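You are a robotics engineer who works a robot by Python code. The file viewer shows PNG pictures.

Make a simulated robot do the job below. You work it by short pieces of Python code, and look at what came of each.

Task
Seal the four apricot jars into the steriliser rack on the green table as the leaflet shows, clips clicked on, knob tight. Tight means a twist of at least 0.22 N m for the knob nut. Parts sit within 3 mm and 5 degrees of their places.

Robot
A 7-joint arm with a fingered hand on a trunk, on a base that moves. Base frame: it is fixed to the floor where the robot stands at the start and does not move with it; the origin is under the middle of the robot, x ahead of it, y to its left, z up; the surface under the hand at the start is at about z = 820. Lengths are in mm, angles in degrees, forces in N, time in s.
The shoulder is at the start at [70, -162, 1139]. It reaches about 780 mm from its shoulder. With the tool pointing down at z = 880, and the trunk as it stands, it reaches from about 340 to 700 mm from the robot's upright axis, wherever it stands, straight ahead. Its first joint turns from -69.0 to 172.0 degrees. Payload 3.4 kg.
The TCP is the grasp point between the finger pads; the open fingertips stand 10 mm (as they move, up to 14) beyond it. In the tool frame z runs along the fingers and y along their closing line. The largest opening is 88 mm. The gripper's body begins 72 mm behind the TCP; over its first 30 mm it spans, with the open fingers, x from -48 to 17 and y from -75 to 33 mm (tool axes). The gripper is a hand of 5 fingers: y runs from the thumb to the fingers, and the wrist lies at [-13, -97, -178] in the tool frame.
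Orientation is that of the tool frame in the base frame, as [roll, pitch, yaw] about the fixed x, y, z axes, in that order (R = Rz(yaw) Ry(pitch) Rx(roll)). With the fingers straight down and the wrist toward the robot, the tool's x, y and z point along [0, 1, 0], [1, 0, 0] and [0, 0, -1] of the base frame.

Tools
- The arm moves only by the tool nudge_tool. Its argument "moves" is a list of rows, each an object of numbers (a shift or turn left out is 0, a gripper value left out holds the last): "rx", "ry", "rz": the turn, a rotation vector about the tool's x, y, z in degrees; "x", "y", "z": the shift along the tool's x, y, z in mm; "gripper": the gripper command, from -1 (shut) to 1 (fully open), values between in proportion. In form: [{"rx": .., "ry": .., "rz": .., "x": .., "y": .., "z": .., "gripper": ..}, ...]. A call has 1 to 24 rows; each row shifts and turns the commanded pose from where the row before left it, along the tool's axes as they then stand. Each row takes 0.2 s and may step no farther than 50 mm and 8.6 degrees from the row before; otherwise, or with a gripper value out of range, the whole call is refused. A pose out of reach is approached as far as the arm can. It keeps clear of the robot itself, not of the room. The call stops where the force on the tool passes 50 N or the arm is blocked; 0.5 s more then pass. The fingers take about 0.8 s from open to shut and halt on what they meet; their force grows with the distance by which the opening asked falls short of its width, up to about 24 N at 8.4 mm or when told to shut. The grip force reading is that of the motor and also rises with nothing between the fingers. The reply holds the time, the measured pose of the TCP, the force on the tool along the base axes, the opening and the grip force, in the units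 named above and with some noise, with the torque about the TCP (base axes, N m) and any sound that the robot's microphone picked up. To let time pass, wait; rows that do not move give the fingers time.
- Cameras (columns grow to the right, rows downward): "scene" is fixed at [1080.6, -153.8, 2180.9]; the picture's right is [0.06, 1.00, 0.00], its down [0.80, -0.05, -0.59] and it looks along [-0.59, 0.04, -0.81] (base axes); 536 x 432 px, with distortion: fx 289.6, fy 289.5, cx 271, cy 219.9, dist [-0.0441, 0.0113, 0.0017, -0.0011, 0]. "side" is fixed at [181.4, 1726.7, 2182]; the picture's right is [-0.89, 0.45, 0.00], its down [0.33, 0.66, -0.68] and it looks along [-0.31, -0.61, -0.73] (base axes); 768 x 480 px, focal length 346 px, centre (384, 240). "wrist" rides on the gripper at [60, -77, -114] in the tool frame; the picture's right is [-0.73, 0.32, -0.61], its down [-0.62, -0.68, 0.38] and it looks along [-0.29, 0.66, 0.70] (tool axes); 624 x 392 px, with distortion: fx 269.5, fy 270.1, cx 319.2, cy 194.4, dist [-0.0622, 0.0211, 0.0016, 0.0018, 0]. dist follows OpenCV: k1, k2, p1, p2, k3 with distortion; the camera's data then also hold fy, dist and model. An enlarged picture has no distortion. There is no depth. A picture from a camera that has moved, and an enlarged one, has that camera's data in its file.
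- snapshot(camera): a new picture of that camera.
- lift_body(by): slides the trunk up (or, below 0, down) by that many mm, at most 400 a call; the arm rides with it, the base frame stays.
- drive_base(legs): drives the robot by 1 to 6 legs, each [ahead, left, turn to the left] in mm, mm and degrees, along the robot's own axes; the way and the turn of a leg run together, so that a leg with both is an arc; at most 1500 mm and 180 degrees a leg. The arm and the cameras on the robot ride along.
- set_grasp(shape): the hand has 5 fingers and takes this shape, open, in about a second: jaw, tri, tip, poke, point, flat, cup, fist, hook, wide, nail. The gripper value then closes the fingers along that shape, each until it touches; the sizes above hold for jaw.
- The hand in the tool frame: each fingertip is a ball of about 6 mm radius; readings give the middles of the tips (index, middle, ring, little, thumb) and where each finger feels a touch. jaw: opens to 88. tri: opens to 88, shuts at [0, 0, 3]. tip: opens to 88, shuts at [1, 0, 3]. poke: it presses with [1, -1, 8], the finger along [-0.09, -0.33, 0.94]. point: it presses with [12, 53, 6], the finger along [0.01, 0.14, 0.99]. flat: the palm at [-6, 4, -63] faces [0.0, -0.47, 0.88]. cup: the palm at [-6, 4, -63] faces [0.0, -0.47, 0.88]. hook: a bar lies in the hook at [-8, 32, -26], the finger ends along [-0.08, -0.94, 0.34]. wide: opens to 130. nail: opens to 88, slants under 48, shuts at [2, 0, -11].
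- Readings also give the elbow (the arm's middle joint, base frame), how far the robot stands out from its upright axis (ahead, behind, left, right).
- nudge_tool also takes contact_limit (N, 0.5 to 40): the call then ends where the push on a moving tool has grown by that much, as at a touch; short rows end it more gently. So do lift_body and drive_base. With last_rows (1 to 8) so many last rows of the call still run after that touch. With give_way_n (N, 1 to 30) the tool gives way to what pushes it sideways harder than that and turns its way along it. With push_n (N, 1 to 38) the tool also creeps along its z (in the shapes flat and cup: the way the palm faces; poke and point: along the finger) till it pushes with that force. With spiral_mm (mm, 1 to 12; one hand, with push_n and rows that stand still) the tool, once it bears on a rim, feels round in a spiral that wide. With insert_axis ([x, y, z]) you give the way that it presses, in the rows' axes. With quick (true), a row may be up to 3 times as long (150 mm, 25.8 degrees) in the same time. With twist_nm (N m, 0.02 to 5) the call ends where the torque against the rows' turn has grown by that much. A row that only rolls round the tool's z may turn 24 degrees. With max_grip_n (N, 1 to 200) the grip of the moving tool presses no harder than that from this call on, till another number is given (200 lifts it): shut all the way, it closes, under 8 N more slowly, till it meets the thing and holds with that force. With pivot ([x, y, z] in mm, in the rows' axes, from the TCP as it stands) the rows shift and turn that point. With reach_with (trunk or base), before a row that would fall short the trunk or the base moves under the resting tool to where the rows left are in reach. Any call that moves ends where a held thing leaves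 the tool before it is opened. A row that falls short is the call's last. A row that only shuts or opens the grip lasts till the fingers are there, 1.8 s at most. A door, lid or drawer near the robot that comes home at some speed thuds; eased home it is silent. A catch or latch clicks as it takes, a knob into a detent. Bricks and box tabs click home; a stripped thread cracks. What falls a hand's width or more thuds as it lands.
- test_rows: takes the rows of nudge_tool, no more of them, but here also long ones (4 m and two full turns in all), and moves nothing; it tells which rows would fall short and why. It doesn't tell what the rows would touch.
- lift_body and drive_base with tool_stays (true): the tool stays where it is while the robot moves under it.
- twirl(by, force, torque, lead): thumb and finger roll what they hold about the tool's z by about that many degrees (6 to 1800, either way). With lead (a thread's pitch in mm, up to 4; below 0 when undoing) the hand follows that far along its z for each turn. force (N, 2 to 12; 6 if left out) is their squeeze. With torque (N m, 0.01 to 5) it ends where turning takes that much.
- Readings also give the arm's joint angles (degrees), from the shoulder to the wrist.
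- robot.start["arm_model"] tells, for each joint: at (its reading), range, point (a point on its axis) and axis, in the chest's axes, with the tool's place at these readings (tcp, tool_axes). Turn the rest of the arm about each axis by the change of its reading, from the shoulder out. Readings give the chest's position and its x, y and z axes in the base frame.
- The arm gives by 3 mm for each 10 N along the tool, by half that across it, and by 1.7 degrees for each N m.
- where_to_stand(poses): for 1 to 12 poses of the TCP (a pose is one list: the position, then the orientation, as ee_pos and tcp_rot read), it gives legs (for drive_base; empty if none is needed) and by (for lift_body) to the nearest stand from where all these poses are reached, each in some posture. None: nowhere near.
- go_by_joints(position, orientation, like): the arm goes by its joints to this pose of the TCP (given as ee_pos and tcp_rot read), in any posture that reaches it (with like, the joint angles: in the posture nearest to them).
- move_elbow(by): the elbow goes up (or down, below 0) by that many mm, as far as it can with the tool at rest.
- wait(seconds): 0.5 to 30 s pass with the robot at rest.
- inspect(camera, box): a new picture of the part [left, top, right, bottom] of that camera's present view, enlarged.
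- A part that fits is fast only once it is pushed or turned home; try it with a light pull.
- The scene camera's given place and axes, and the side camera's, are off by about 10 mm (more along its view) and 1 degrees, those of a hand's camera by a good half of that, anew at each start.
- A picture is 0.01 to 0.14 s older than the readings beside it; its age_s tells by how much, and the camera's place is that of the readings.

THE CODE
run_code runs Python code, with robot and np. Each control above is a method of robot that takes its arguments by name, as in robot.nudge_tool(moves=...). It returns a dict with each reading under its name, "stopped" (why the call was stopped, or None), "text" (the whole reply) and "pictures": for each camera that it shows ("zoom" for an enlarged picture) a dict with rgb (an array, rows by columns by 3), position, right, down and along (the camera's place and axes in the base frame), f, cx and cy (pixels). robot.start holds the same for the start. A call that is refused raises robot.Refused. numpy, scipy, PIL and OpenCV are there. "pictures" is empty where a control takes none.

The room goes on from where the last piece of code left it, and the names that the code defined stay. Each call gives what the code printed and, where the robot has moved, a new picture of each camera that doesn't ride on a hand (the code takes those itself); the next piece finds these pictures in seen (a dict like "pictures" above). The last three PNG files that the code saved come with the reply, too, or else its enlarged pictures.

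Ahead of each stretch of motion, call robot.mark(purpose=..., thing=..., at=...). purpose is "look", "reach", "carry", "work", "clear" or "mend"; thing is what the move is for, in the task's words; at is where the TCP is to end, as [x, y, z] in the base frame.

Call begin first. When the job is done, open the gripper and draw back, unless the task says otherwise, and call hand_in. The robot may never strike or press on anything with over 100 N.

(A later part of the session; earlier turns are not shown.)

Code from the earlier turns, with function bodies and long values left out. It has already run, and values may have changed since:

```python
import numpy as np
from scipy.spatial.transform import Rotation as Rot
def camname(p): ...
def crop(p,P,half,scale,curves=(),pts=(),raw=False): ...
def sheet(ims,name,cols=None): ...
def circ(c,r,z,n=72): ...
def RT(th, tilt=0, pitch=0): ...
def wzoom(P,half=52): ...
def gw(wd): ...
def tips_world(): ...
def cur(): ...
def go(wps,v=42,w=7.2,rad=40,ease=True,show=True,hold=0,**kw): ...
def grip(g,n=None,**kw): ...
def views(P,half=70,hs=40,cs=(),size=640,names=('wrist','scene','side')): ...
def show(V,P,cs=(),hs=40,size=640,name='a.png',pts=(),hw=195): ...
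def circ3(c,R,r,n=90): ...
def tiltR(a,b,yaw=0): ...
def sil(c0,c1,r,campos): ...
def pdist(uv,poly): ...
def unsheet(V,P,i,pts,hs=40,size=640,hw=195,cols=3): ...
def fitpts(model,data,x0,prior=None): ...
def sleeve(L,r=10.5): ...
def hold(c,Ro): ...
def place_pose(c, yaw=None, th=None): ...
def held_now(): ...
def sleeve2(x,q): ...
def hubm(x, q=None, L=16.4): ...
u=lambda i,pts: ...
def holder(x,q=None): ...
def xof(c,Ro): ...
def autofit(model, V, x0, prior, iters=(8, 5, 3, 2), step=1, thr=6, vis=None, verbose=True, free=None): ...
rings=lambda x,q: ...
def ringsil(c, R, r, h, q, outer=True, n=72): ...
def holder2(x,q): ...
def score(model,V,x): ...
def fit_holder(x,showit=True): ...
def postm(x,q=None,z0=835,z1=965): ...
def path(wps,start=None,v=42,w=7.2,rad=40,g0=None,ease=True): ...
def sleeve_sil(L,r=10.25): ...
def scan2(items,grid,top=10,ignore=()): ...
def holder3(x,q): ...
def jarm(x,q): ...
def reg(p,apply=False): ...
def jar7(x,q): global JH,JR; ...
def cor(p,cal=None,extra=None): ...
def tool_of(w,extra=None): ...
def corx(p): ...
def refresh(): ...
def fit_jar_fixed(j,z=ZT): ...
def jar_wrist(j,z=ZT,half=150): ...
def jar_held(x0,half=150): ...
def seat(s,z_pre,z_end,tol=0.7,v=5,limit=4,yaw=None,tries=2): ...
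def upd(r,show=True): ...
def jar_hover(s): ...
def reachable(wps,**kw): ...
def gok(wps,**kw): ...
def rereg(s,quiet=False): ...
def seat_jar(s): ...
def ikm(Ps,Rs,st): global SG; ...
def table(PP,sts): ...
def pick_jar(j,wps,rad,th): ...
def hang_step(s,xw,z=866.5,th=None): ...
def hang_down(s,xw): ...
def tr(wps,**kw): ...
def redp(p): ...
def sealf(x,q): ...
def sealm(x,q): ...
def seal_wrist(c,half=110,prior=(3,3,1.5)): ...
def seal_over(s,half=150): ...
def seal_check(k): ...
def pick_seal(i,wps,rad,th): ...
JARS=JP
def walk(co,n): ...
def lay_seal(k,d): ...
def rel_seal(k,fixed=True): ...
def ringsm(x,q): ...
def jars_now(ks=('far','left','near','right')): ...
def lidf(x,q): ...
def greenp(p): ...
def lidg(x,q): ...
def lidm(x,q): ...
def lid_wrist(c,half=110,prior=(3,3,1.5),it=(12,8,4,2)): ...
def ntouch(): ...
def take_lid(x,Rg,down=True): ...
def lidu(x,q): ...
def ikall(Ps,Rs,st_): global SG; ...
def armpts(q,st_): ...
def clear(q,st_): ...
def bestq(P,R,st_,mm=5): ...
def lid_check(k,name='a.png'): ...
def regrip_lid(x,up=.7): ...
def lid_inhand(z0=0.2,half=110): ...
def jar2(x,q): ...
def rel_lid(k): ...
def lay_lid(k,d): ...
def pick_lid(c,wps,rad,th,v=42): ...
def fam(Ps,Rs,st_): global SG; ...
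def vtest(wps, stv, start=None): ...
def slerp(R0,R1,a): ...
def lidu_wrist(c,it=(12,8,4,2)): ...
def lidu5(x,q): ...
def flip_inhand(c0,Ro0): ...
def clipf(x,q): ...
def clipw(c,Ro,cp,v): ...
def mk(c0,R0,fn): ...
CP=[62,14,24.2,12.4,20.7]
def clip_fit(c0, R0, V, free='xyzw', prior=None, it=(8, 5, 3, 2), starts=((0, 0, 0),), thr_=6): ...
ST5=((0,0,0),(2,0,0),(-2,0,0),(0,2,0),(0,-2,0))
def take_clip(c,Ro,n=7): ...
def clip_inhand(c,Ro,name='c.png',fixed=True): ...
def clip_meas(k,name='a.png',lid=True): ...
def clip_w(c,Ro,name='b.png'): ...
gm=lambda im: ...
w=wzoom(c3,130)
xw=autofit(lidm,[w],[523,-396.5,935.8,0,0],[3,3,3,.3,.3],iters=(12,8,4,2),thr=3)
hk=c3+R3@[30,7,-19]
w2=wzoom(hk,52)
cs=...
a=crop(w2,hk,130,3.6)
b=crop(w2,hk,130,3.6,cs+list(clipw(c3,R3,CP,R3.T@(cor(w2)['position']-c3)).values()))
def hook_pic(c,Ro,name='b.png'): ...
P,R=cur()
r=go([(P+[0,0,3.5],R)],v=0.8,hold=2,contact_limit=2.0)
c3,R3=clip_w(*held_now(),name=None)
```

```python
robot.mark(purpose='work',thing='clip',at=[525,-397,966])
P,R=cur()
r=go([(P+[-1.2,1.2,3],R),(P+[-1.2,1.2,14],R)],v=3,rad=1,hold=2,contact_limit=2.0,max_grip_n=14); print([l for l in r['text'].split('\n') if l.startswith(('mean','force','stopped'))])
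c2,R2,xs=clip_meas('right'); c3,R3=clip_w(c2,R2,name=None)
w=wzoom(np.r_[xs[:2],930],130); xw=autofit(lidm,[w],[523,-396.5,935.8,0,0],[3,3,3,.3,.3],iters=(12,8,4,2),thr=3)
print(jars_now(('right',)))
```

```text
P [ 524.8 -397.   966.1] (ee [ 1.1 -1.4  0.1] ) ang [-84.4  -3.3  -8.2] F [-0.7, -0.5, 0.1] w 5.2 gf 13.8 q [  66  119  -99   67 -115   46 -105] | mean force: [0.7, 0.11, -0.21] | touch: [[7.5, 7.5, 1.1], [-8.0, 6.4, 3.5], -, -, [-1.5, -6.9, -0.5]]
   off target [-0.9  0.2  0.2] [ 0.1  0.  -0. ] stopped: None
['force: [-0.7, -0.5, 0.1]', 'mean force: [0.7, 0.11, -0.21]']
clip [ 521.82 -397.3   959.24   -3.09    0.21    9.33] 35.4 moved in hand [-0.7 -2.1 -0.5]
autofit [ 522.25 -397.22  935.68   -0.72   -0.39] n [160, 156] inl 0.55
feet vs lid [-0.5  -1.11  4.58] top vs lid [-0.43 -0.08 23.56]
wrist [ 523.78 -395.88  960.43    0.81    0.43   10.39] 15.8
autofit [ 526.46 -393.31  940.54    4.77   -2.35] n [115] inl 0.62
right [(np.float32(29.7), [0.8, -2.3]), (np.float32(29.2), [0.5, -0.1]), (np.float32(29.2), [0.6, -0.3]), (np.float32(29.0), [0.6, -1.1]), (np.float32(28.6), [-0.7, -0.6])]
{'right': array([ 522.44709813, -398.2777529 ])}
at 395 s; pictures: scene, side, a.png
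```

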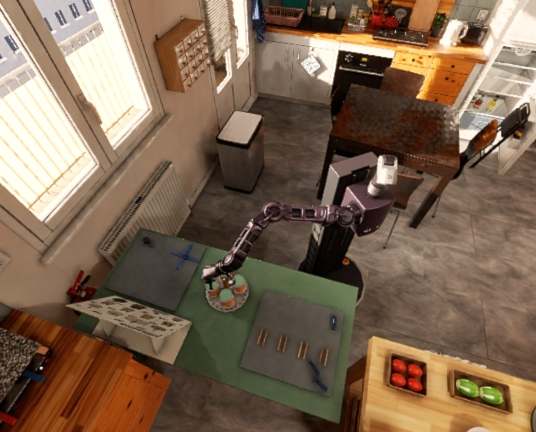

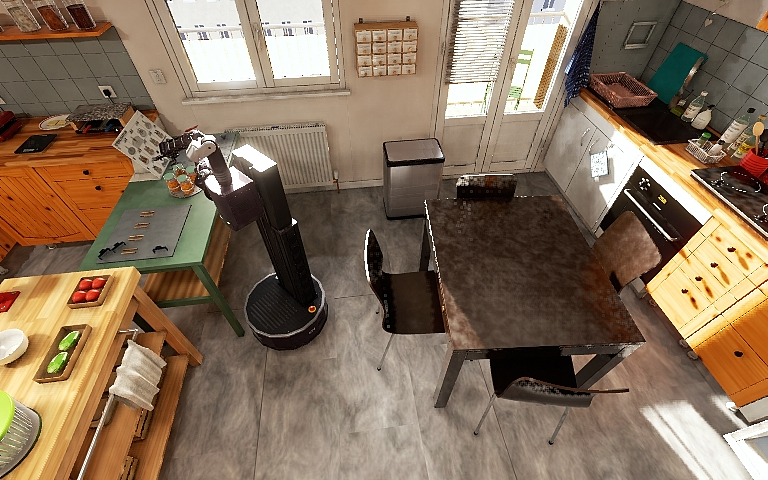

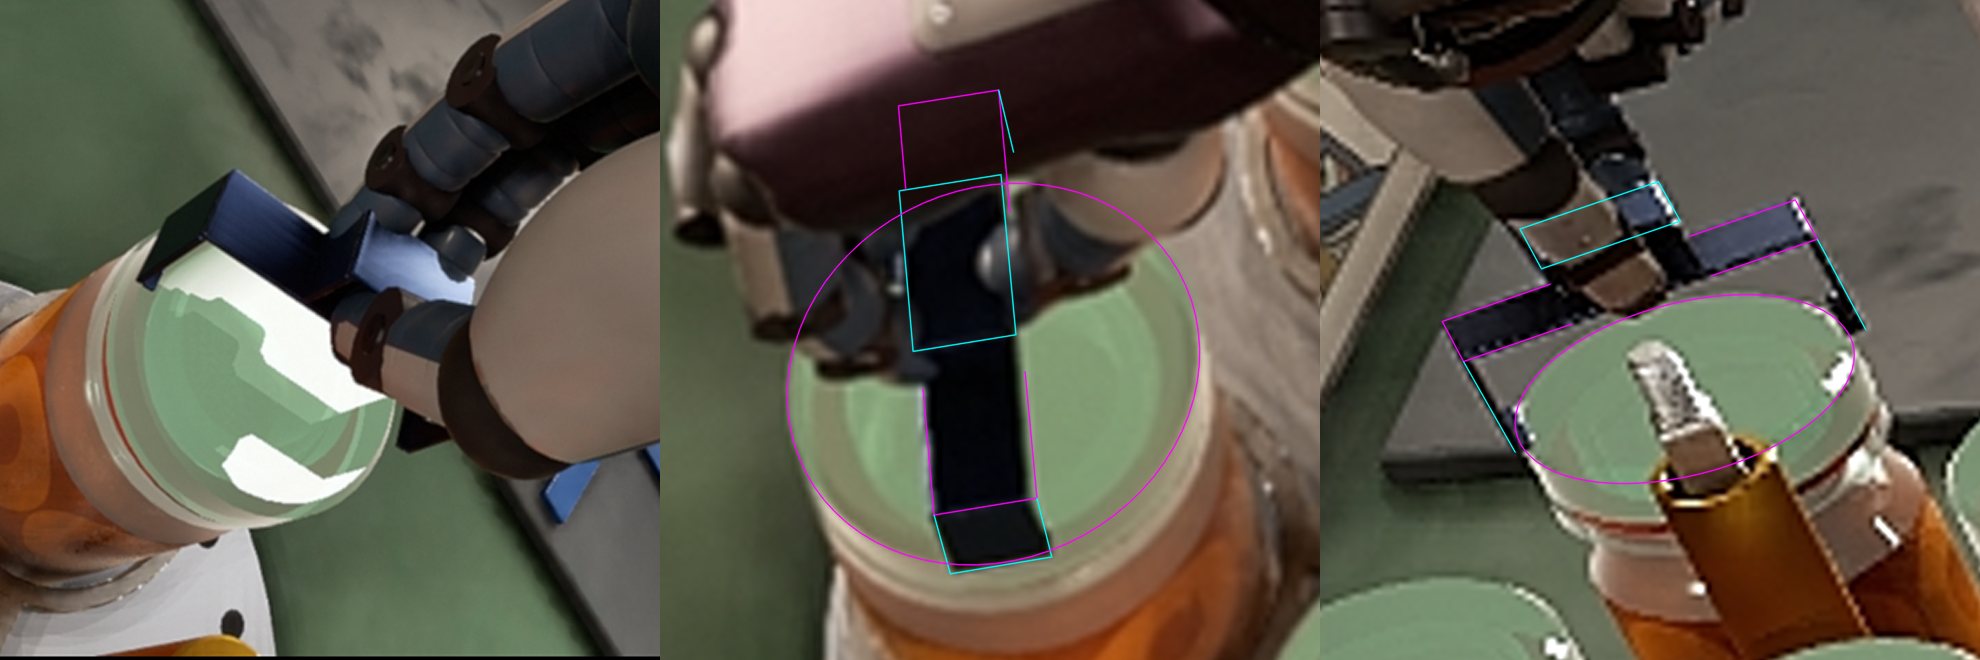

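```python
hold([522.2,-397.25,959.8],R3)
P1,R1=place_pose(np.r_[522.1,-396.6,956],yaw=7); P2=P1+[0,0,-19]
robot.mark(purpose='carry',thing='clip',at=[float(x) for x in (P1+[0,0,-15]).round(0)])
r=go([(P1,R1),(P2,R1)],v=3,rad=2,hold=1,contact_limit=4)
c2,R2,xs=clip_meas('right'); c3,R3=clip_w(c2,R2,name=None); hook_pic(c3,R3)
```

```text
in hand [-2.24 -0.95  6.34] [-0.05   0.158 -0.986]
P [ 525.3 -397.7  947.5] (ee [ 0.6 -0.5  0.1] ) ang [-87.8  -3.1  -9.1] F [0.8, -0.2, 0.2] w 5.3 gf 14.4 q [  66  117 -103   66 -117   46  -98] | touch: [[7.2, 6.8, 0.5], [-6.6, 6.3, 3.0], -, -, [-1.4, -6.2, -1.1]] | stopped in row 10: the force on the tool changed by as much as was asked; the commanded pose now lies on the row's line, as far along as the tool got
   off target [ 0.6 -1.2  4.2] [-0.   0.1  0. ] stopped: stopped in row 10: the force on the tool changed by as much as was asked; the commanded pose now lies on the row's line, as far along as the tool got
clip [ 522.86 -396.05  940.78   -3.08    1.63    3.58] 37.0 moved in hand [ 0.1  1.8 -0.4]
autofit [ 522.03 -397.2   935.17   -0.06   -0.08] n [128, 163] inl 0.51
feet vs lid [  0.28   0.14 -13.35] top vs lid [0.83 1.16 5.61]
wrist [ 524.55 -396.23  942.26   -0.13    0.19    6.18] 14.5
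at 398 s; pictures: scene, side, a.png, b.png
```

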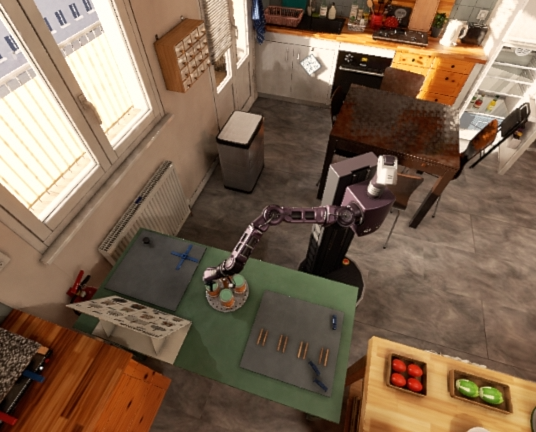

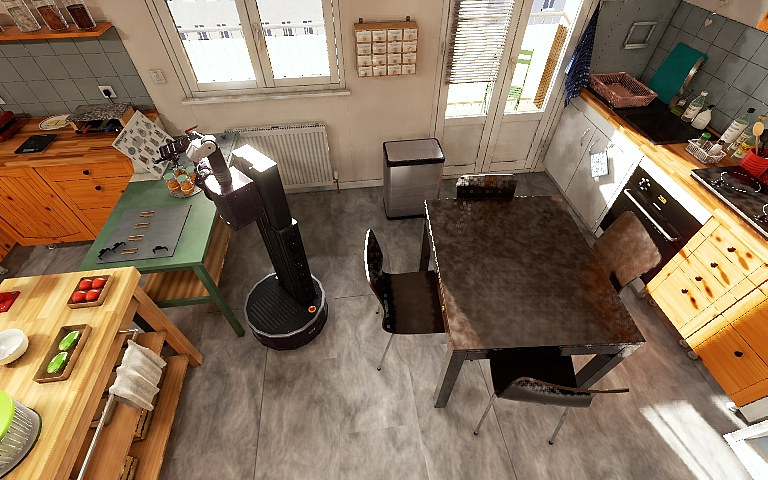

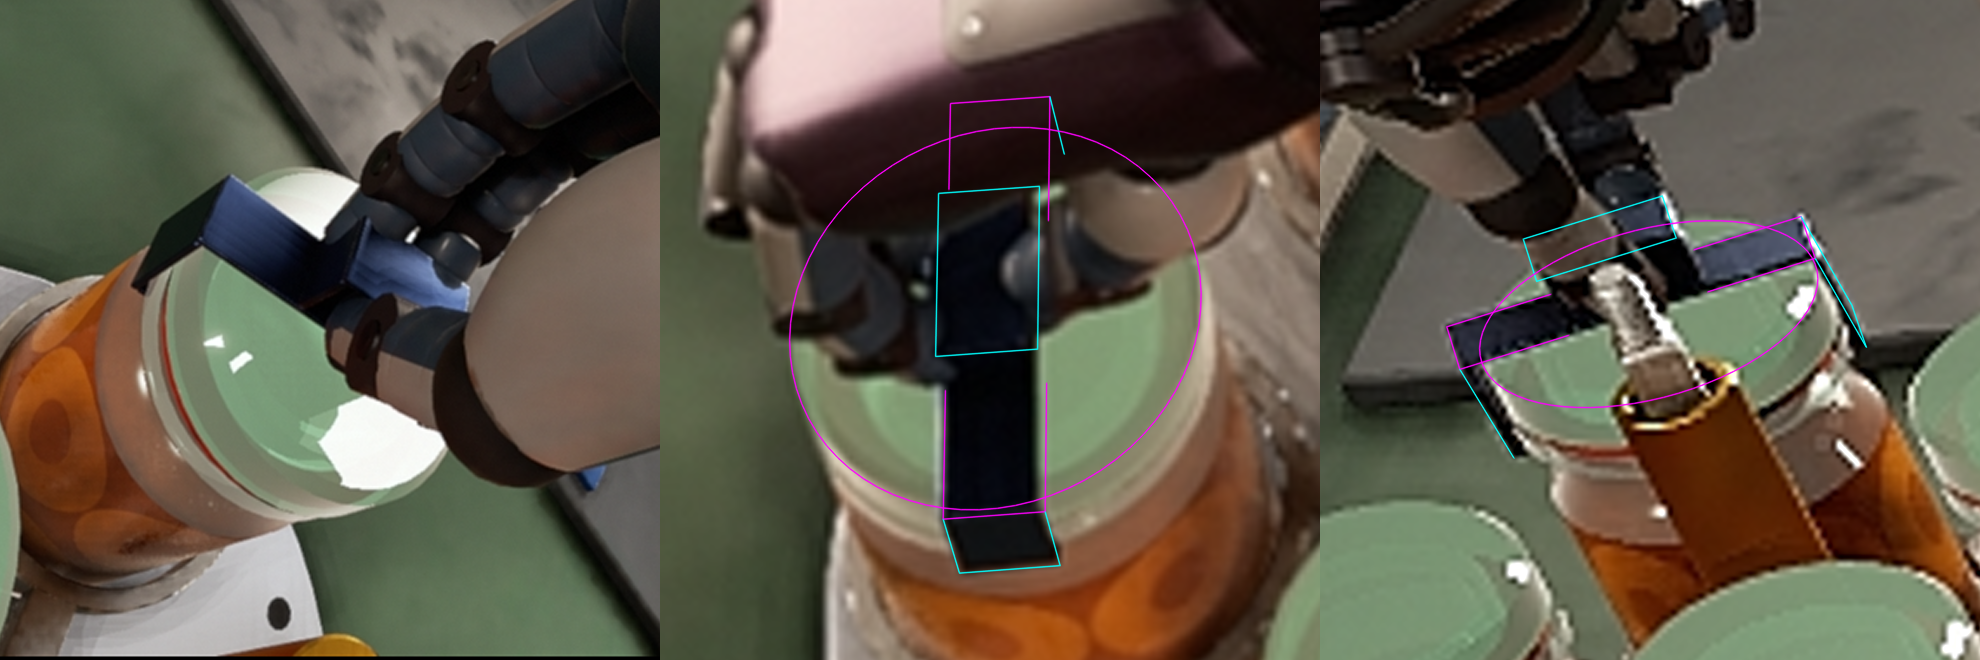

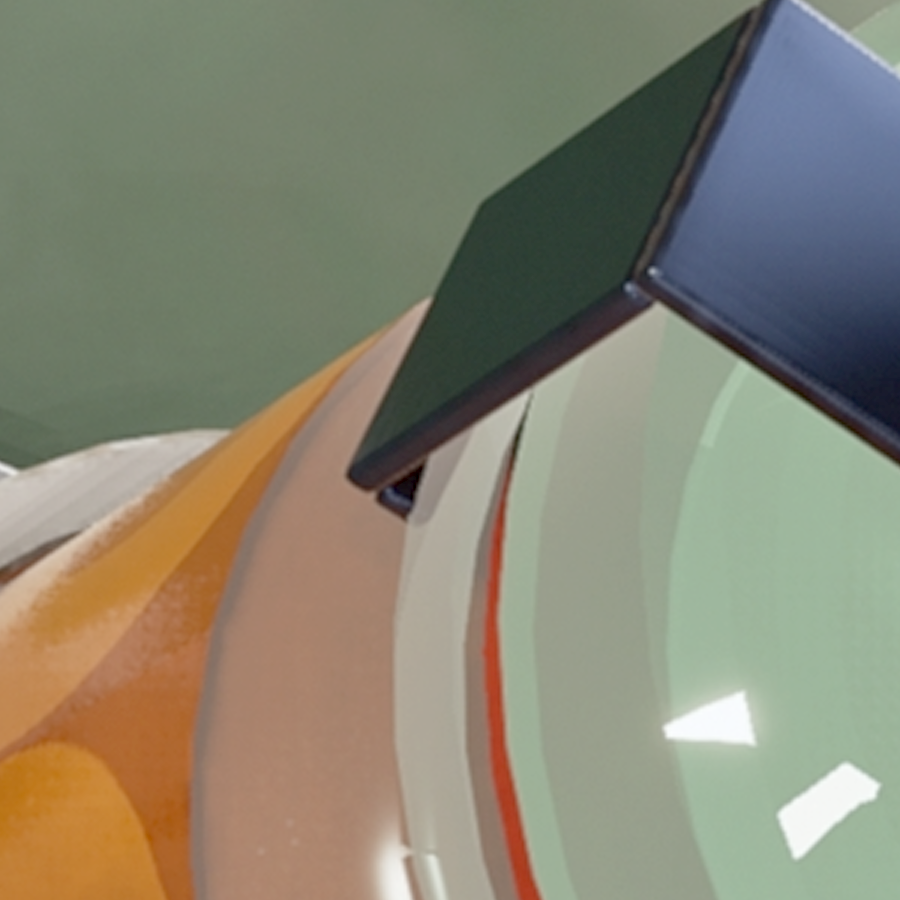

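```python
cc=np.array([522.9,-397.0,941.3]); top=cc+[0,0,12.4]
robot.mark(purpose='reach',thing='clip',at=[523,-397,966])
P,R=cur(); grip(gw(30))
hook_pic(c3,R3,'b.png')
H1=top+[0,0,13.5]
r=go([(P+[0,0,7],R),(H1,RT(-83.5))],v=6,w=4,rad=4,hold=1,contact_limit=3)
def clip_free(c,Ro,k,name='a.png'):
    w=wzoom(c,150); V=[w]+views(np.r_[c[:2],935],names=('scene','side'))
    c2,R2,sc,cv=clip_fit(c,Ro,V[1:],prior=[3,3,2,4,2,2],starts=ST5); print('clip',xof(c2,R2).round(2),round(sc,1))
    xs=autofit(lidm,V[1:],[*JARS[k],935.8,0,0],[3,3,1,1,1],iters=(8,4,2),thr=3); print('top vs lid',(c2-xs[:3]).round(2))
    c3,R3,sc,cw=clip_fit(c2,R2,[w],prior=[4,4,3,6,6,6],starts=ST5); print('wrist',xof(c3,R3).round(2),round(sc,1),'tips',((tips_world()[[0,1,4]]-c3)@R3).round(1).tolist())
    show(V,c2-[0,0,5],lambda z:cv(z)+[lidm(xs,cor(z))['t']] if camname(z)!='wrist' else cw(z),hs=60,size=660,hw=190,name=name)
    return c2,R2,c3,R3
c2,R2,c3,R3=clip_free(cc,R3,'right')
```

```text
P [ 524.5 -396.   950.7] (ee [0.9 0.1 0.2] ) ang [-87.9  -2.9  -8.8] F [-0.5, -0.8, 11.7] w 31.1 gf 0.1 q [  66  117 -103   66 -116   47  -99] | mean force: [-0.04, -0.8, 7.43] | touch: [-, -, -, -, [3.3, -25.6, 10.3]]
   tips [[7.1, 21.0, 3.2], [-7.2, 21.5, 2.7], [-0.2, -22.8, 3.1]]
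P [ 523.8 -397.5  963.4] (ee [ 1.1 -0.8  0.1] ) ang [-83.4  -0.2  -0.5] F [0.2, 1.2, -0.6] w 31.6 gf 0.0 q [  69  118  -99   58  -99   47 -123] | 
   off target [ 0.9 -0.5 -3.8] [-0.5  0.2  0.1] stopped: None
clip [ 522.78 -396.48  939.84   -3.52   -2.07   11.64] 43.6
autofit [ 521.93 -395.83  935.87   -1.35   -0.22] n [158, 166] inl 0.49
top vs lid [ 0.85 -0.65  3.96]
wrist [ 524.42 -396.95  939.76    1.32   -1.18   11.42] 18.4 tips [[5.1, -21.6, 20.9], [-9.2, -20.8, 21.8], [1.6, 21.8, 21.2]]
at 402 s; pictures: scene, side, b.png, a.png
```

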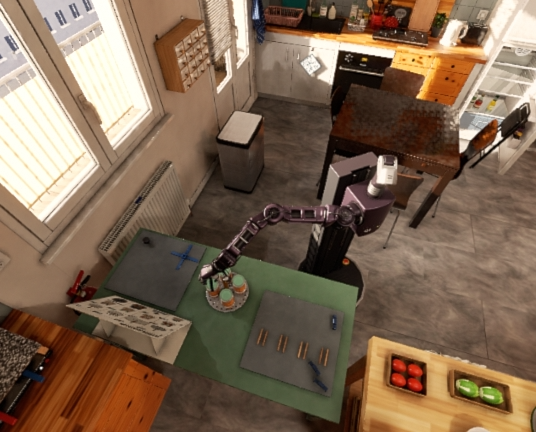

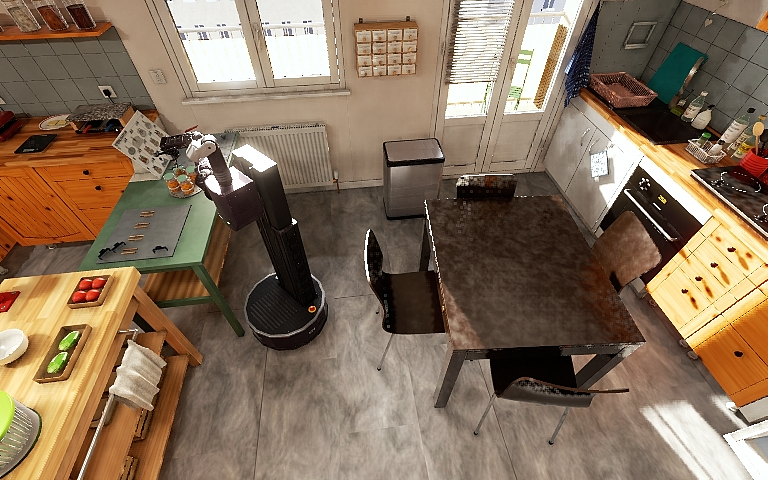

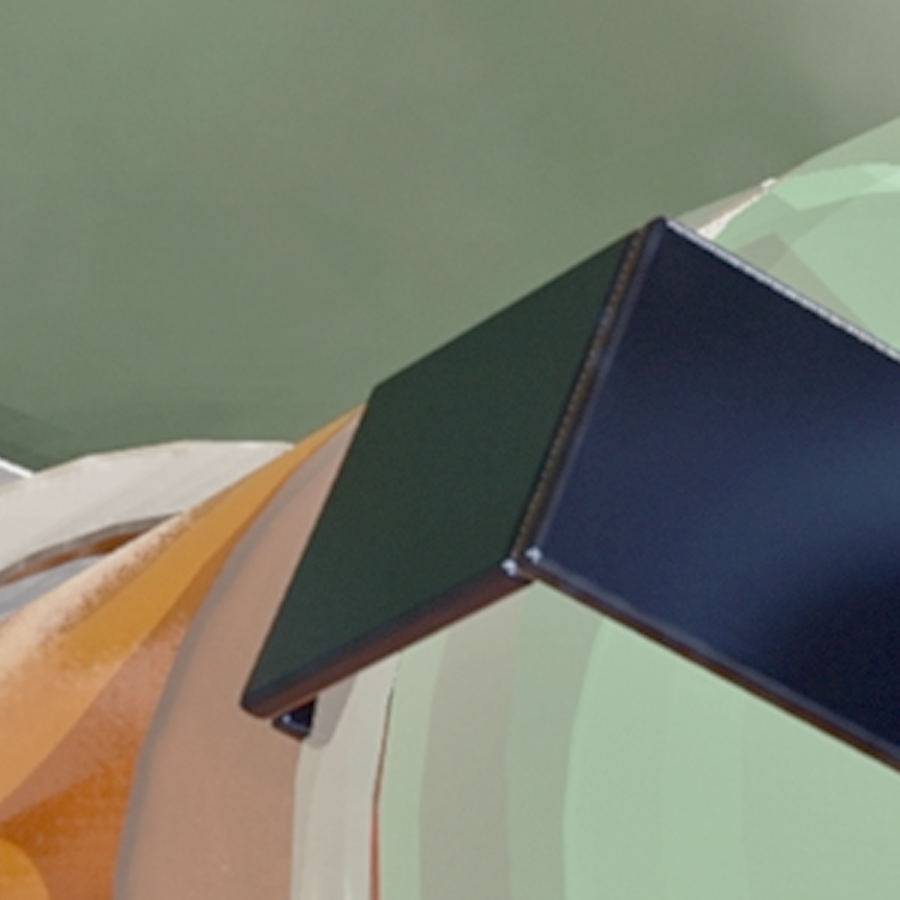

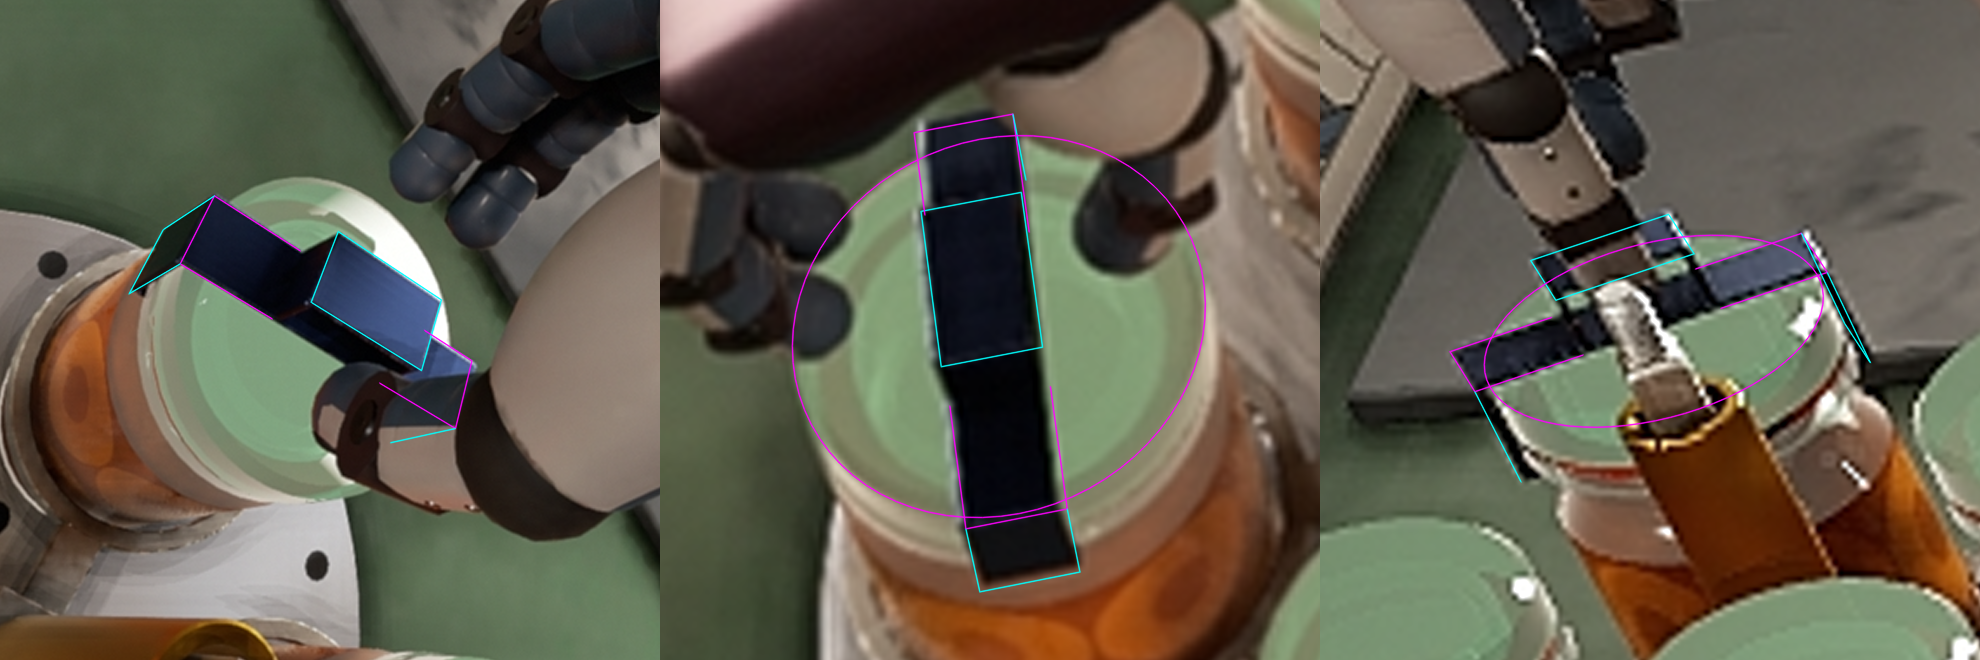

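```python
P,R=cur(); G_=P+[0.8,0.3,-6.2]
robot.mark(purpose='reach',thing='clip',at=[float(x) for x in G_.round(0)])
r=go([(G_,RT(-84),gw(24))],v=3,hold=1,contact_limit=3)
c3,R3=clip_w(c3,R3,name=None); print('tips',((tips_world()[[0,1,4]]-c3)@R3).round(1).tolist())
```

```text
P [ 524.3 -396.5  957.5] (ee [ 0.9 -0.6 -0.1] ) ang [-83.9  -0.1   0.2] F [0.4, -0.6, 0.0] w 22.4 gf 0.1 q [  70  118 -100   57  -98   47 -123] | 
   off target [-0.3  0.7  0.3] [0.2 0.1 0.1] stopped: None
wrist [ 523.77 -396.94  939.67    1.91   -1.48   11.38] 16.7
tips [[6.1, -17.7, 13.8], [-7.7, -16.6, 15.2], [3.2, 18.9, 14.6]]
at 403 s; pictures: scene, side, 1513_zoom.png
```

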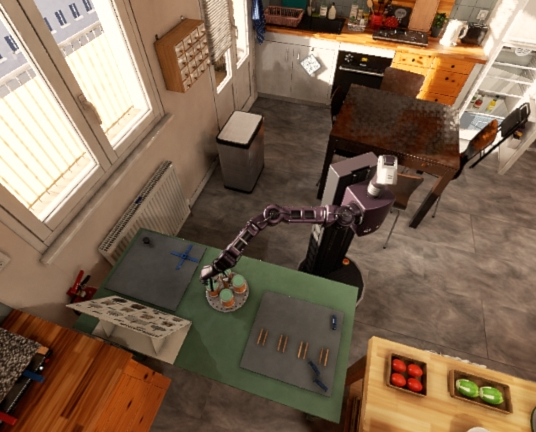

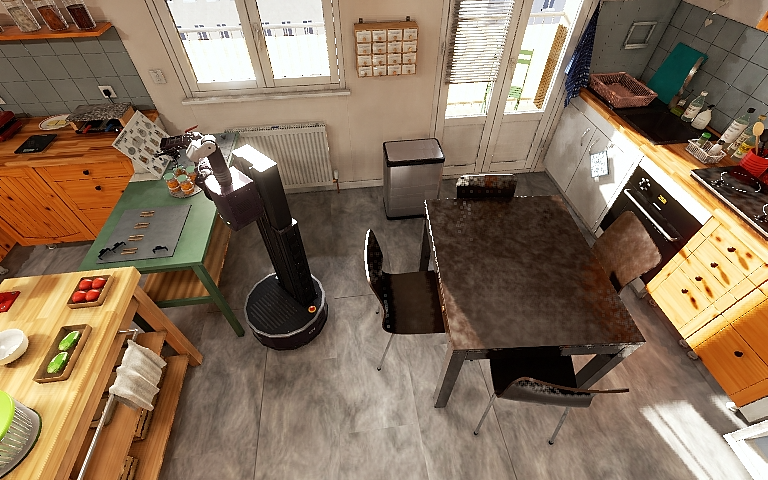

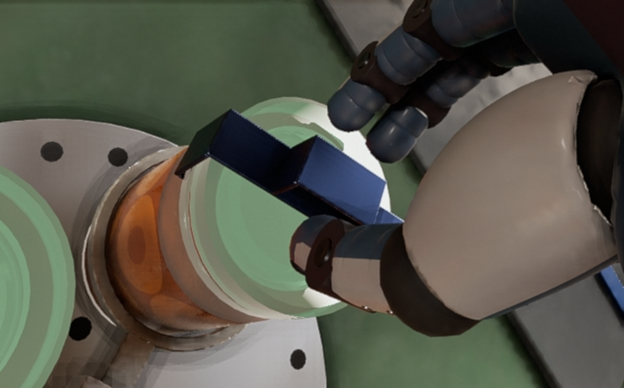

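```python
grip(-1,5)
c2,R2,c3,R3=clip_free(c3,Rot.from_euler('z',8,degrees=True).as_matrix(),'right')
```

```text
P [ 524.4 -396.8  958.9] (ee [ 1.1 -0.8  0.9] ) ang [-83.9   0.1   0.1] F [0.8, -2.0, 3.7] w 7.9 gf 5.2 q [  70  117 -100   57  -98   47 -123] | mean force: [-0.14, -0.57, 0.65] | touch: [[7.2, 5.2, 7.0], [-6.6, 6.4, 6.9], -, -, [0.2, -8.8, 6.9]]
   tips [[6.8, 7.9, 3.5], [-6.3, 9.0, 3.3], [-0.1, -10.2, 2.3]]
clip [ 522.35 -393.9   940.03   -2.58   -0.19   10.39] 41.1
autofit [ 521.85 -395.03  935.92   -1.36   -0.11] n [152, 162] inl 0.54
top vs lid [0.5  1.13 4.11]
wrist [ 523.67 -394.66  939.97    0.11   -0.66   10.96] 13.8 tips [[6.6, -10.7, 15.4], [-6.5, -10.7, 15.7], [1.3, 7.9, 16.6]]
at 404 s; pictures: scene, side, a.png
```

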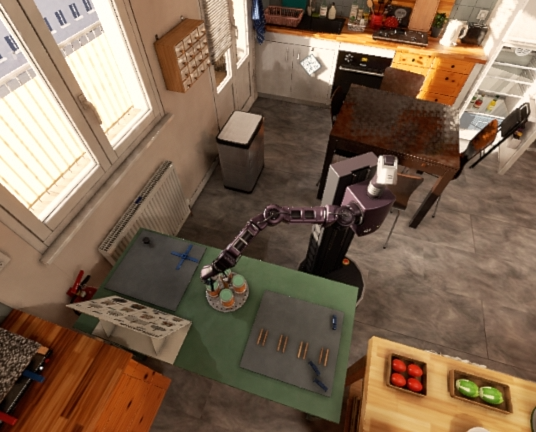

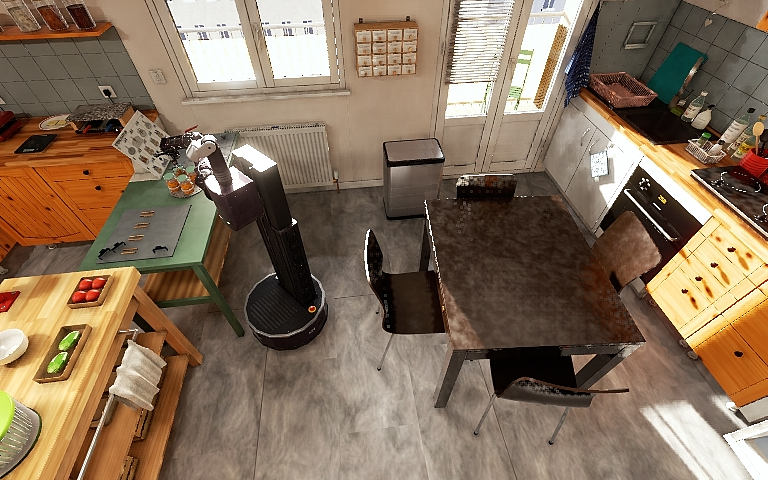

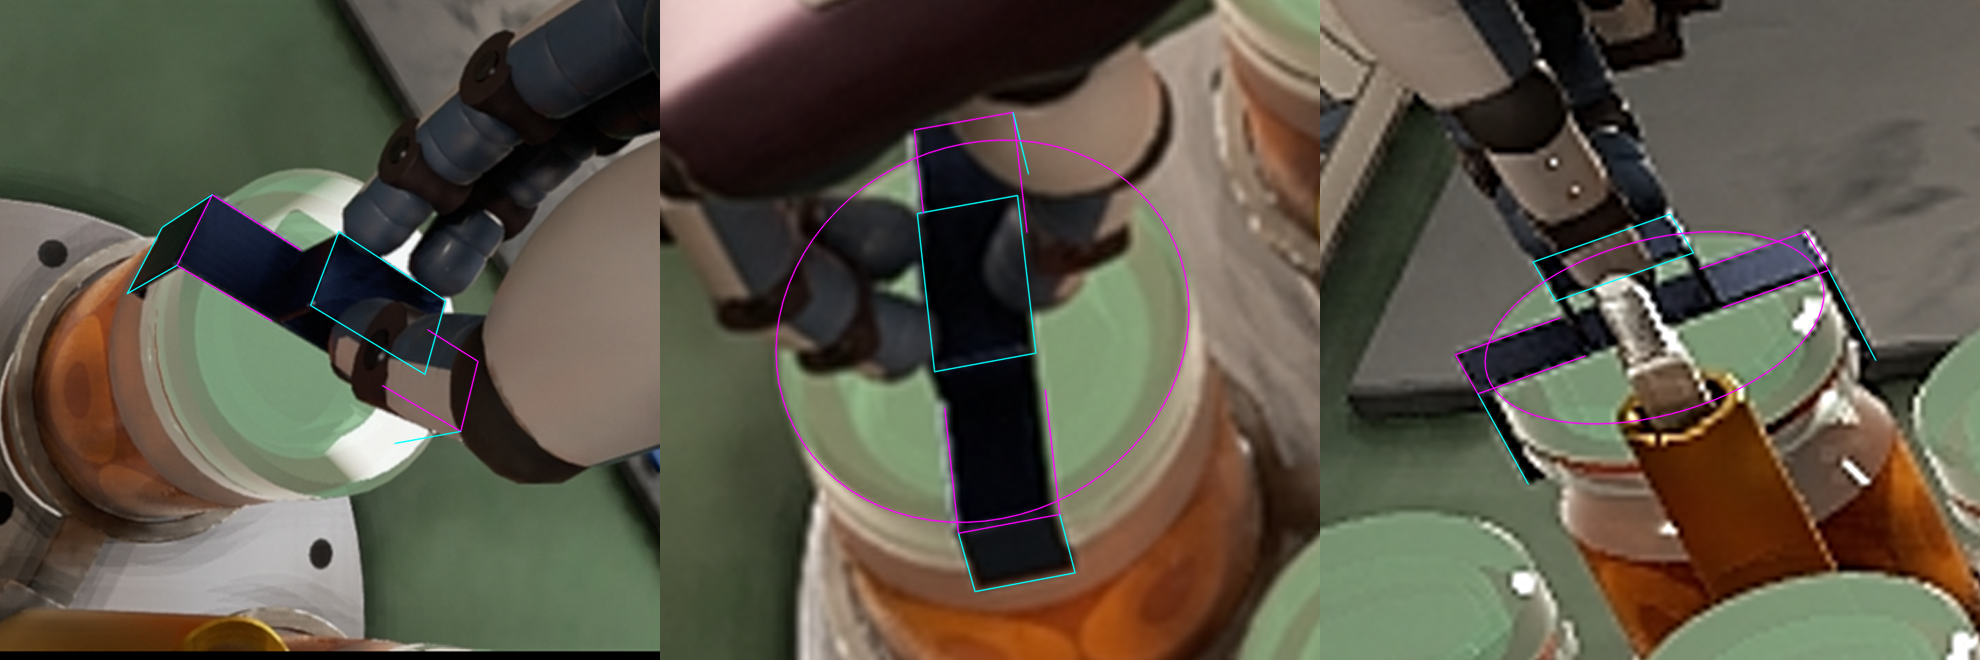

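```python
robot.mark(purpose='work',thing='clip',at=[524,-398,956])
P,R=cur(); D=Rot.from_euler('z',-4.6,degrees=True).as_matrix(); Pn=c3+D@(P-c3)+[-.2,-1.8,0.3]
r=go([(Pn,D@R)],v=1.2,w=2,hold=1,contact_limit=5)
c2,R2,c3,R3=clip_free(c3+[0,-1.5,0],D@R3,'right')
```

```text
P [ 525.4 -398.4  959.3] (ee [ 0.8 -0.6  0.5] ) ang [-88.5   0.4   0.3] F [0.7, 1.0, 1.6] w 5.0 gf 5.2 q [  69  116 -100   55  -98   49 -119] | touch: [[8.6, 2.5, 8.4], [-8.6, 4.9, 9.8], -, -, [-2.6, -8.9, 8.0]] | heard: snap
   off target [1.3 0.3 0.1] [ 0.2 -0.3  0. ] stopped: None
clip [ 522.12 -394.62  939.08   -2.      0.07    9.5 ] 40.7
autofit [ 522.37 -395.    935.78   -0.58   -0.71] n [154, 162] inl 0.5
top vs lid [-0.25  0.38  3.3 ]
wrist [ 524.46 -395.1   938.61    0.24   -0.65   10.3 ] 14.2 tips [[6.2, -7.1, 18.9], [-6.6, -9.1, 17.8], [1.6, 4.1, 18.8]]
at 406 s; pictures: scene, side, a.png
```

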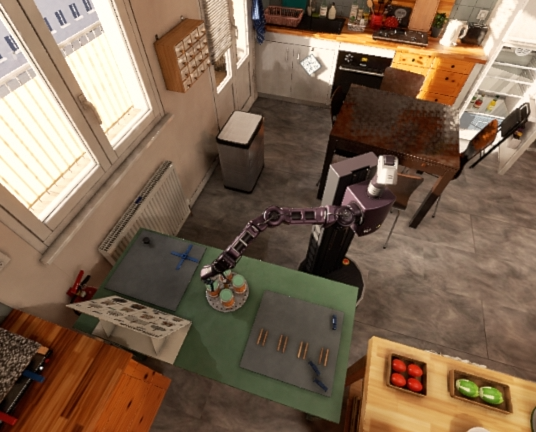

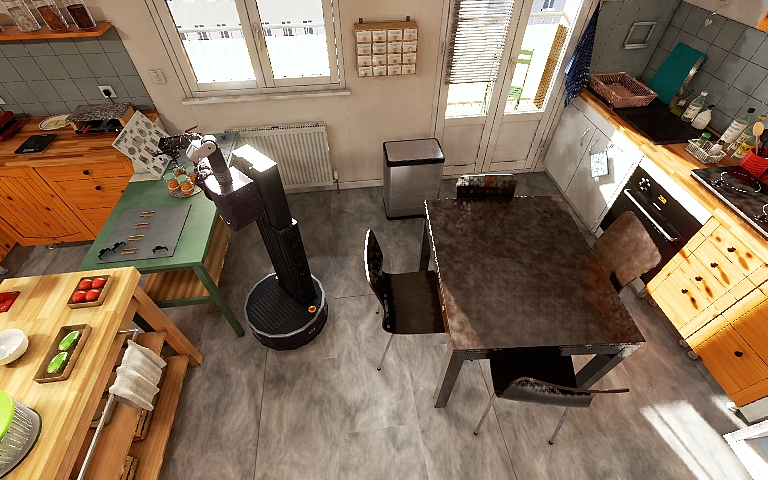

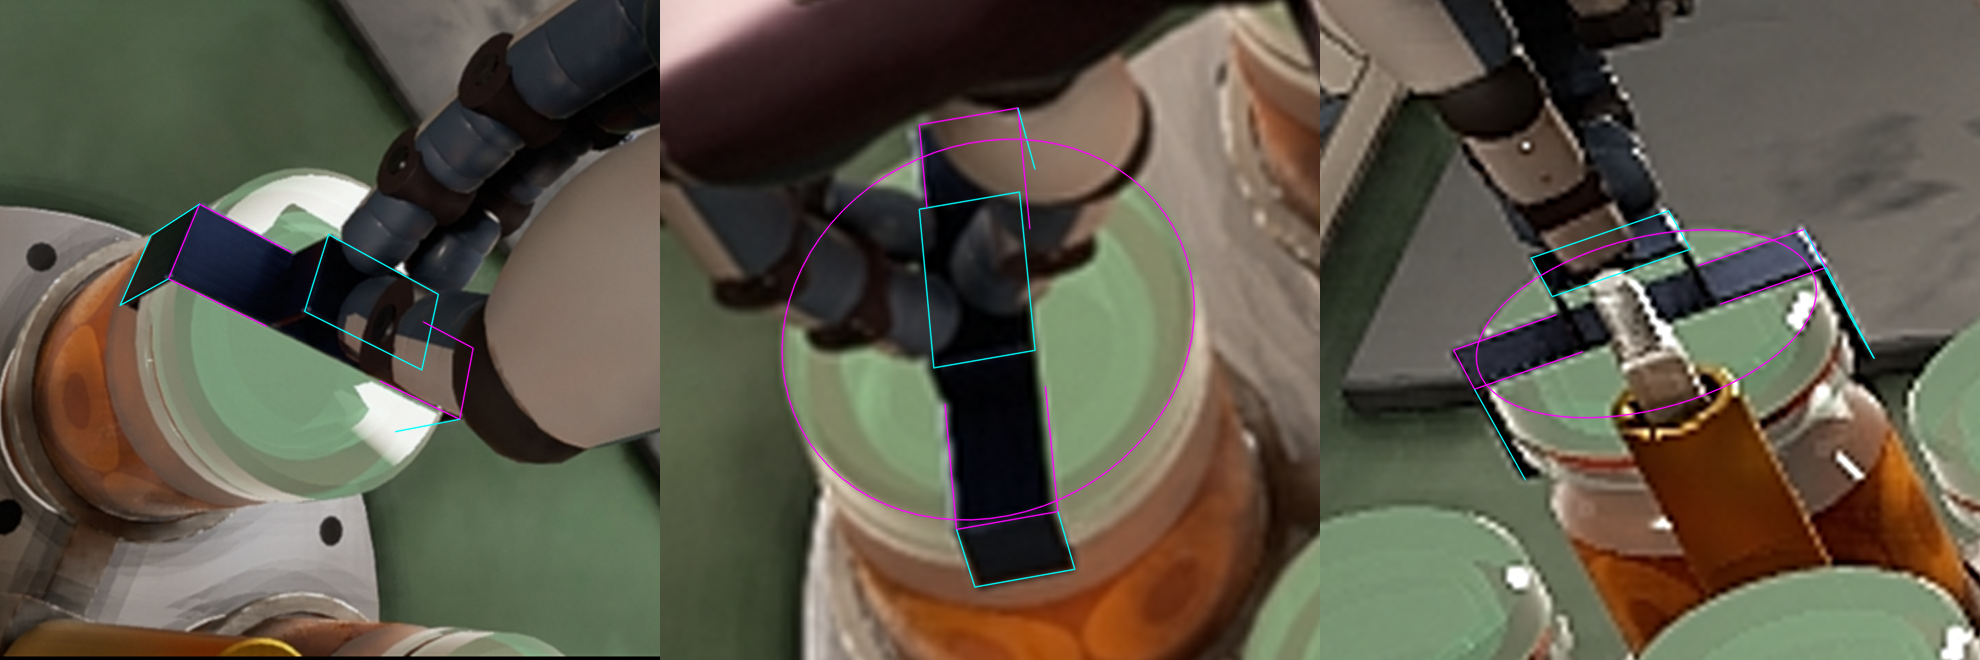

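```python
P,R=cur(); G_=np.r_[c3[:2]+[0,-.6],949.6]; Rg=RT(-80.5)
robot.mark(purpose='reach',thing='clip',at=[float(x) for x in G_.round(0)])
r=go([(P+[0,.5,2],R,gw(12)),(np.r_[G_[:2],P[2]+1],Rg,gw(27)),(G_,Rg,gw(27))],v=3,w=3,rad=1,hold=1,contact_limit=3)
c3,R3=clip_w(c3,R3,name=None); print('tips',((tips_world()[[0,1,4]]-c3)@R3).round(1).tolist())
```

```text
P [ 523.8 -396.9  947.3] (ee [0.5 0.3 0.2] ) ang [-80.6  -0.2  -0. ] F [0.1, -0.5, 0.0] w 26.2 gf 0.1 q [  71  118 -103   57  -97   44 -126] | 
   off target [-0.7 -1.2 -2.3] [-0.1  0.2 -0.1] stopped: None
wrist [ 524.51 -395.81  938.15    1.55   -1.4    11.14] 15.4
tips [[5.8, -19.4, 6.4], [-8.1, -19.1, 7.2], [0.1, 19.3, 6.9]]
at 408 s; pictures: scene, side, 1532_zoom.png
```

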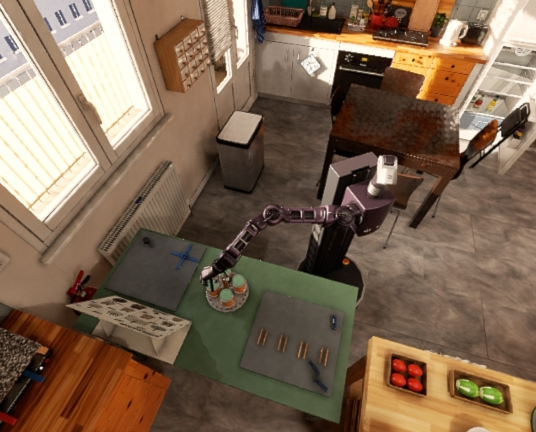

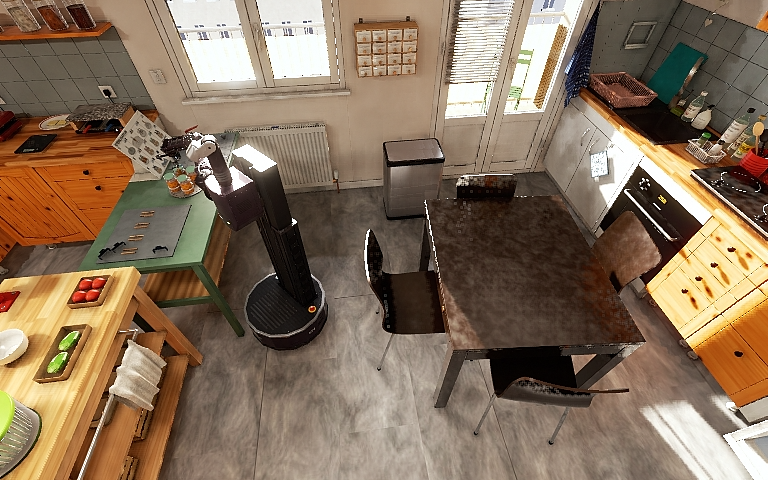

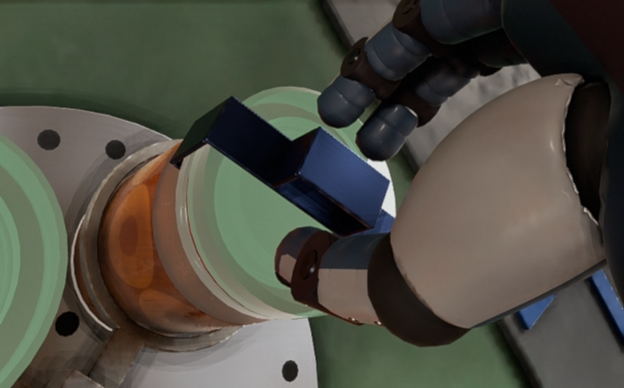

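```python
robot.mark(purpose='work',thing='clip',at=[524,-397,950])
grip(-1,7)
P,R=cur(); cw=np.r_[c3[:2],P[2]]; D=Rot.from_euler('z',-4.5,degrees=True).as_matrix()
r=go([(cw+D@(P-cw)+[0,0,2.0],D@R)],v=0.8,w=1.6,hold=3)
c2,R2,c3,R3=clip_free(c3,D@R3,'right')
```

```text
P [ 523.9 -397.   946.8] (ee [0.5 0.3 0.2] ) ang [-80.6  -0.2  -0. ] F [1.2, -0.9, -0.3] w 6.5 gf 6.7 q [  71  118 -103   57  -97   43 -126] | mean force: [-0.08, -0.13, 0.06] | touch: [[8.8, 6.0, 1.2], [-9.9, 5.8, 3.5], -, -, [0.0, -8.1, -3.8]]
   tips [[7.2, 8.4, 3.0], [-7.4, 9.1, 2.4], [0.5, -11.2, 1.9]]
P [ 523.  -396.   949.9] (ee [1.1 0.3 1.3] ) ang [-84.9  -0.2   0. ] F [0.4, 0.2, -4.9] w 4.5 gf 7.1 q [  69  117 -102   58  -98   46 -120] | mean force: [-0.07, -0.26, -1.49] | touch: [[9.6, 5.9, 0.1], [-9.8, 6.1, 3.4], -, -, [0.1, -7.9, -2.1]]
   off target [-0.8  1.   1.1] [ 0.1 -0.   0.2] stopped: None
clip [ 522.75 -395.31  940.22   -3.42   -3.13    7.04] 39.7
autofit [ 521.76 -394.85  937.57   -0.43   -0.8 ] n [138, 164] inl 0.46
top vs lid [ 0.99 -0.46  2.66]
wrist [ 523.72 -393.98  942.18    2.12   -0.77    4.93] 14.7 tips [[5.7, -8.8, 4.4], [-8.5, -9.1, 4.4], [-1.3, 8.9, 4.7]]
at 411 s; pictures: scene, side, a.png
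```

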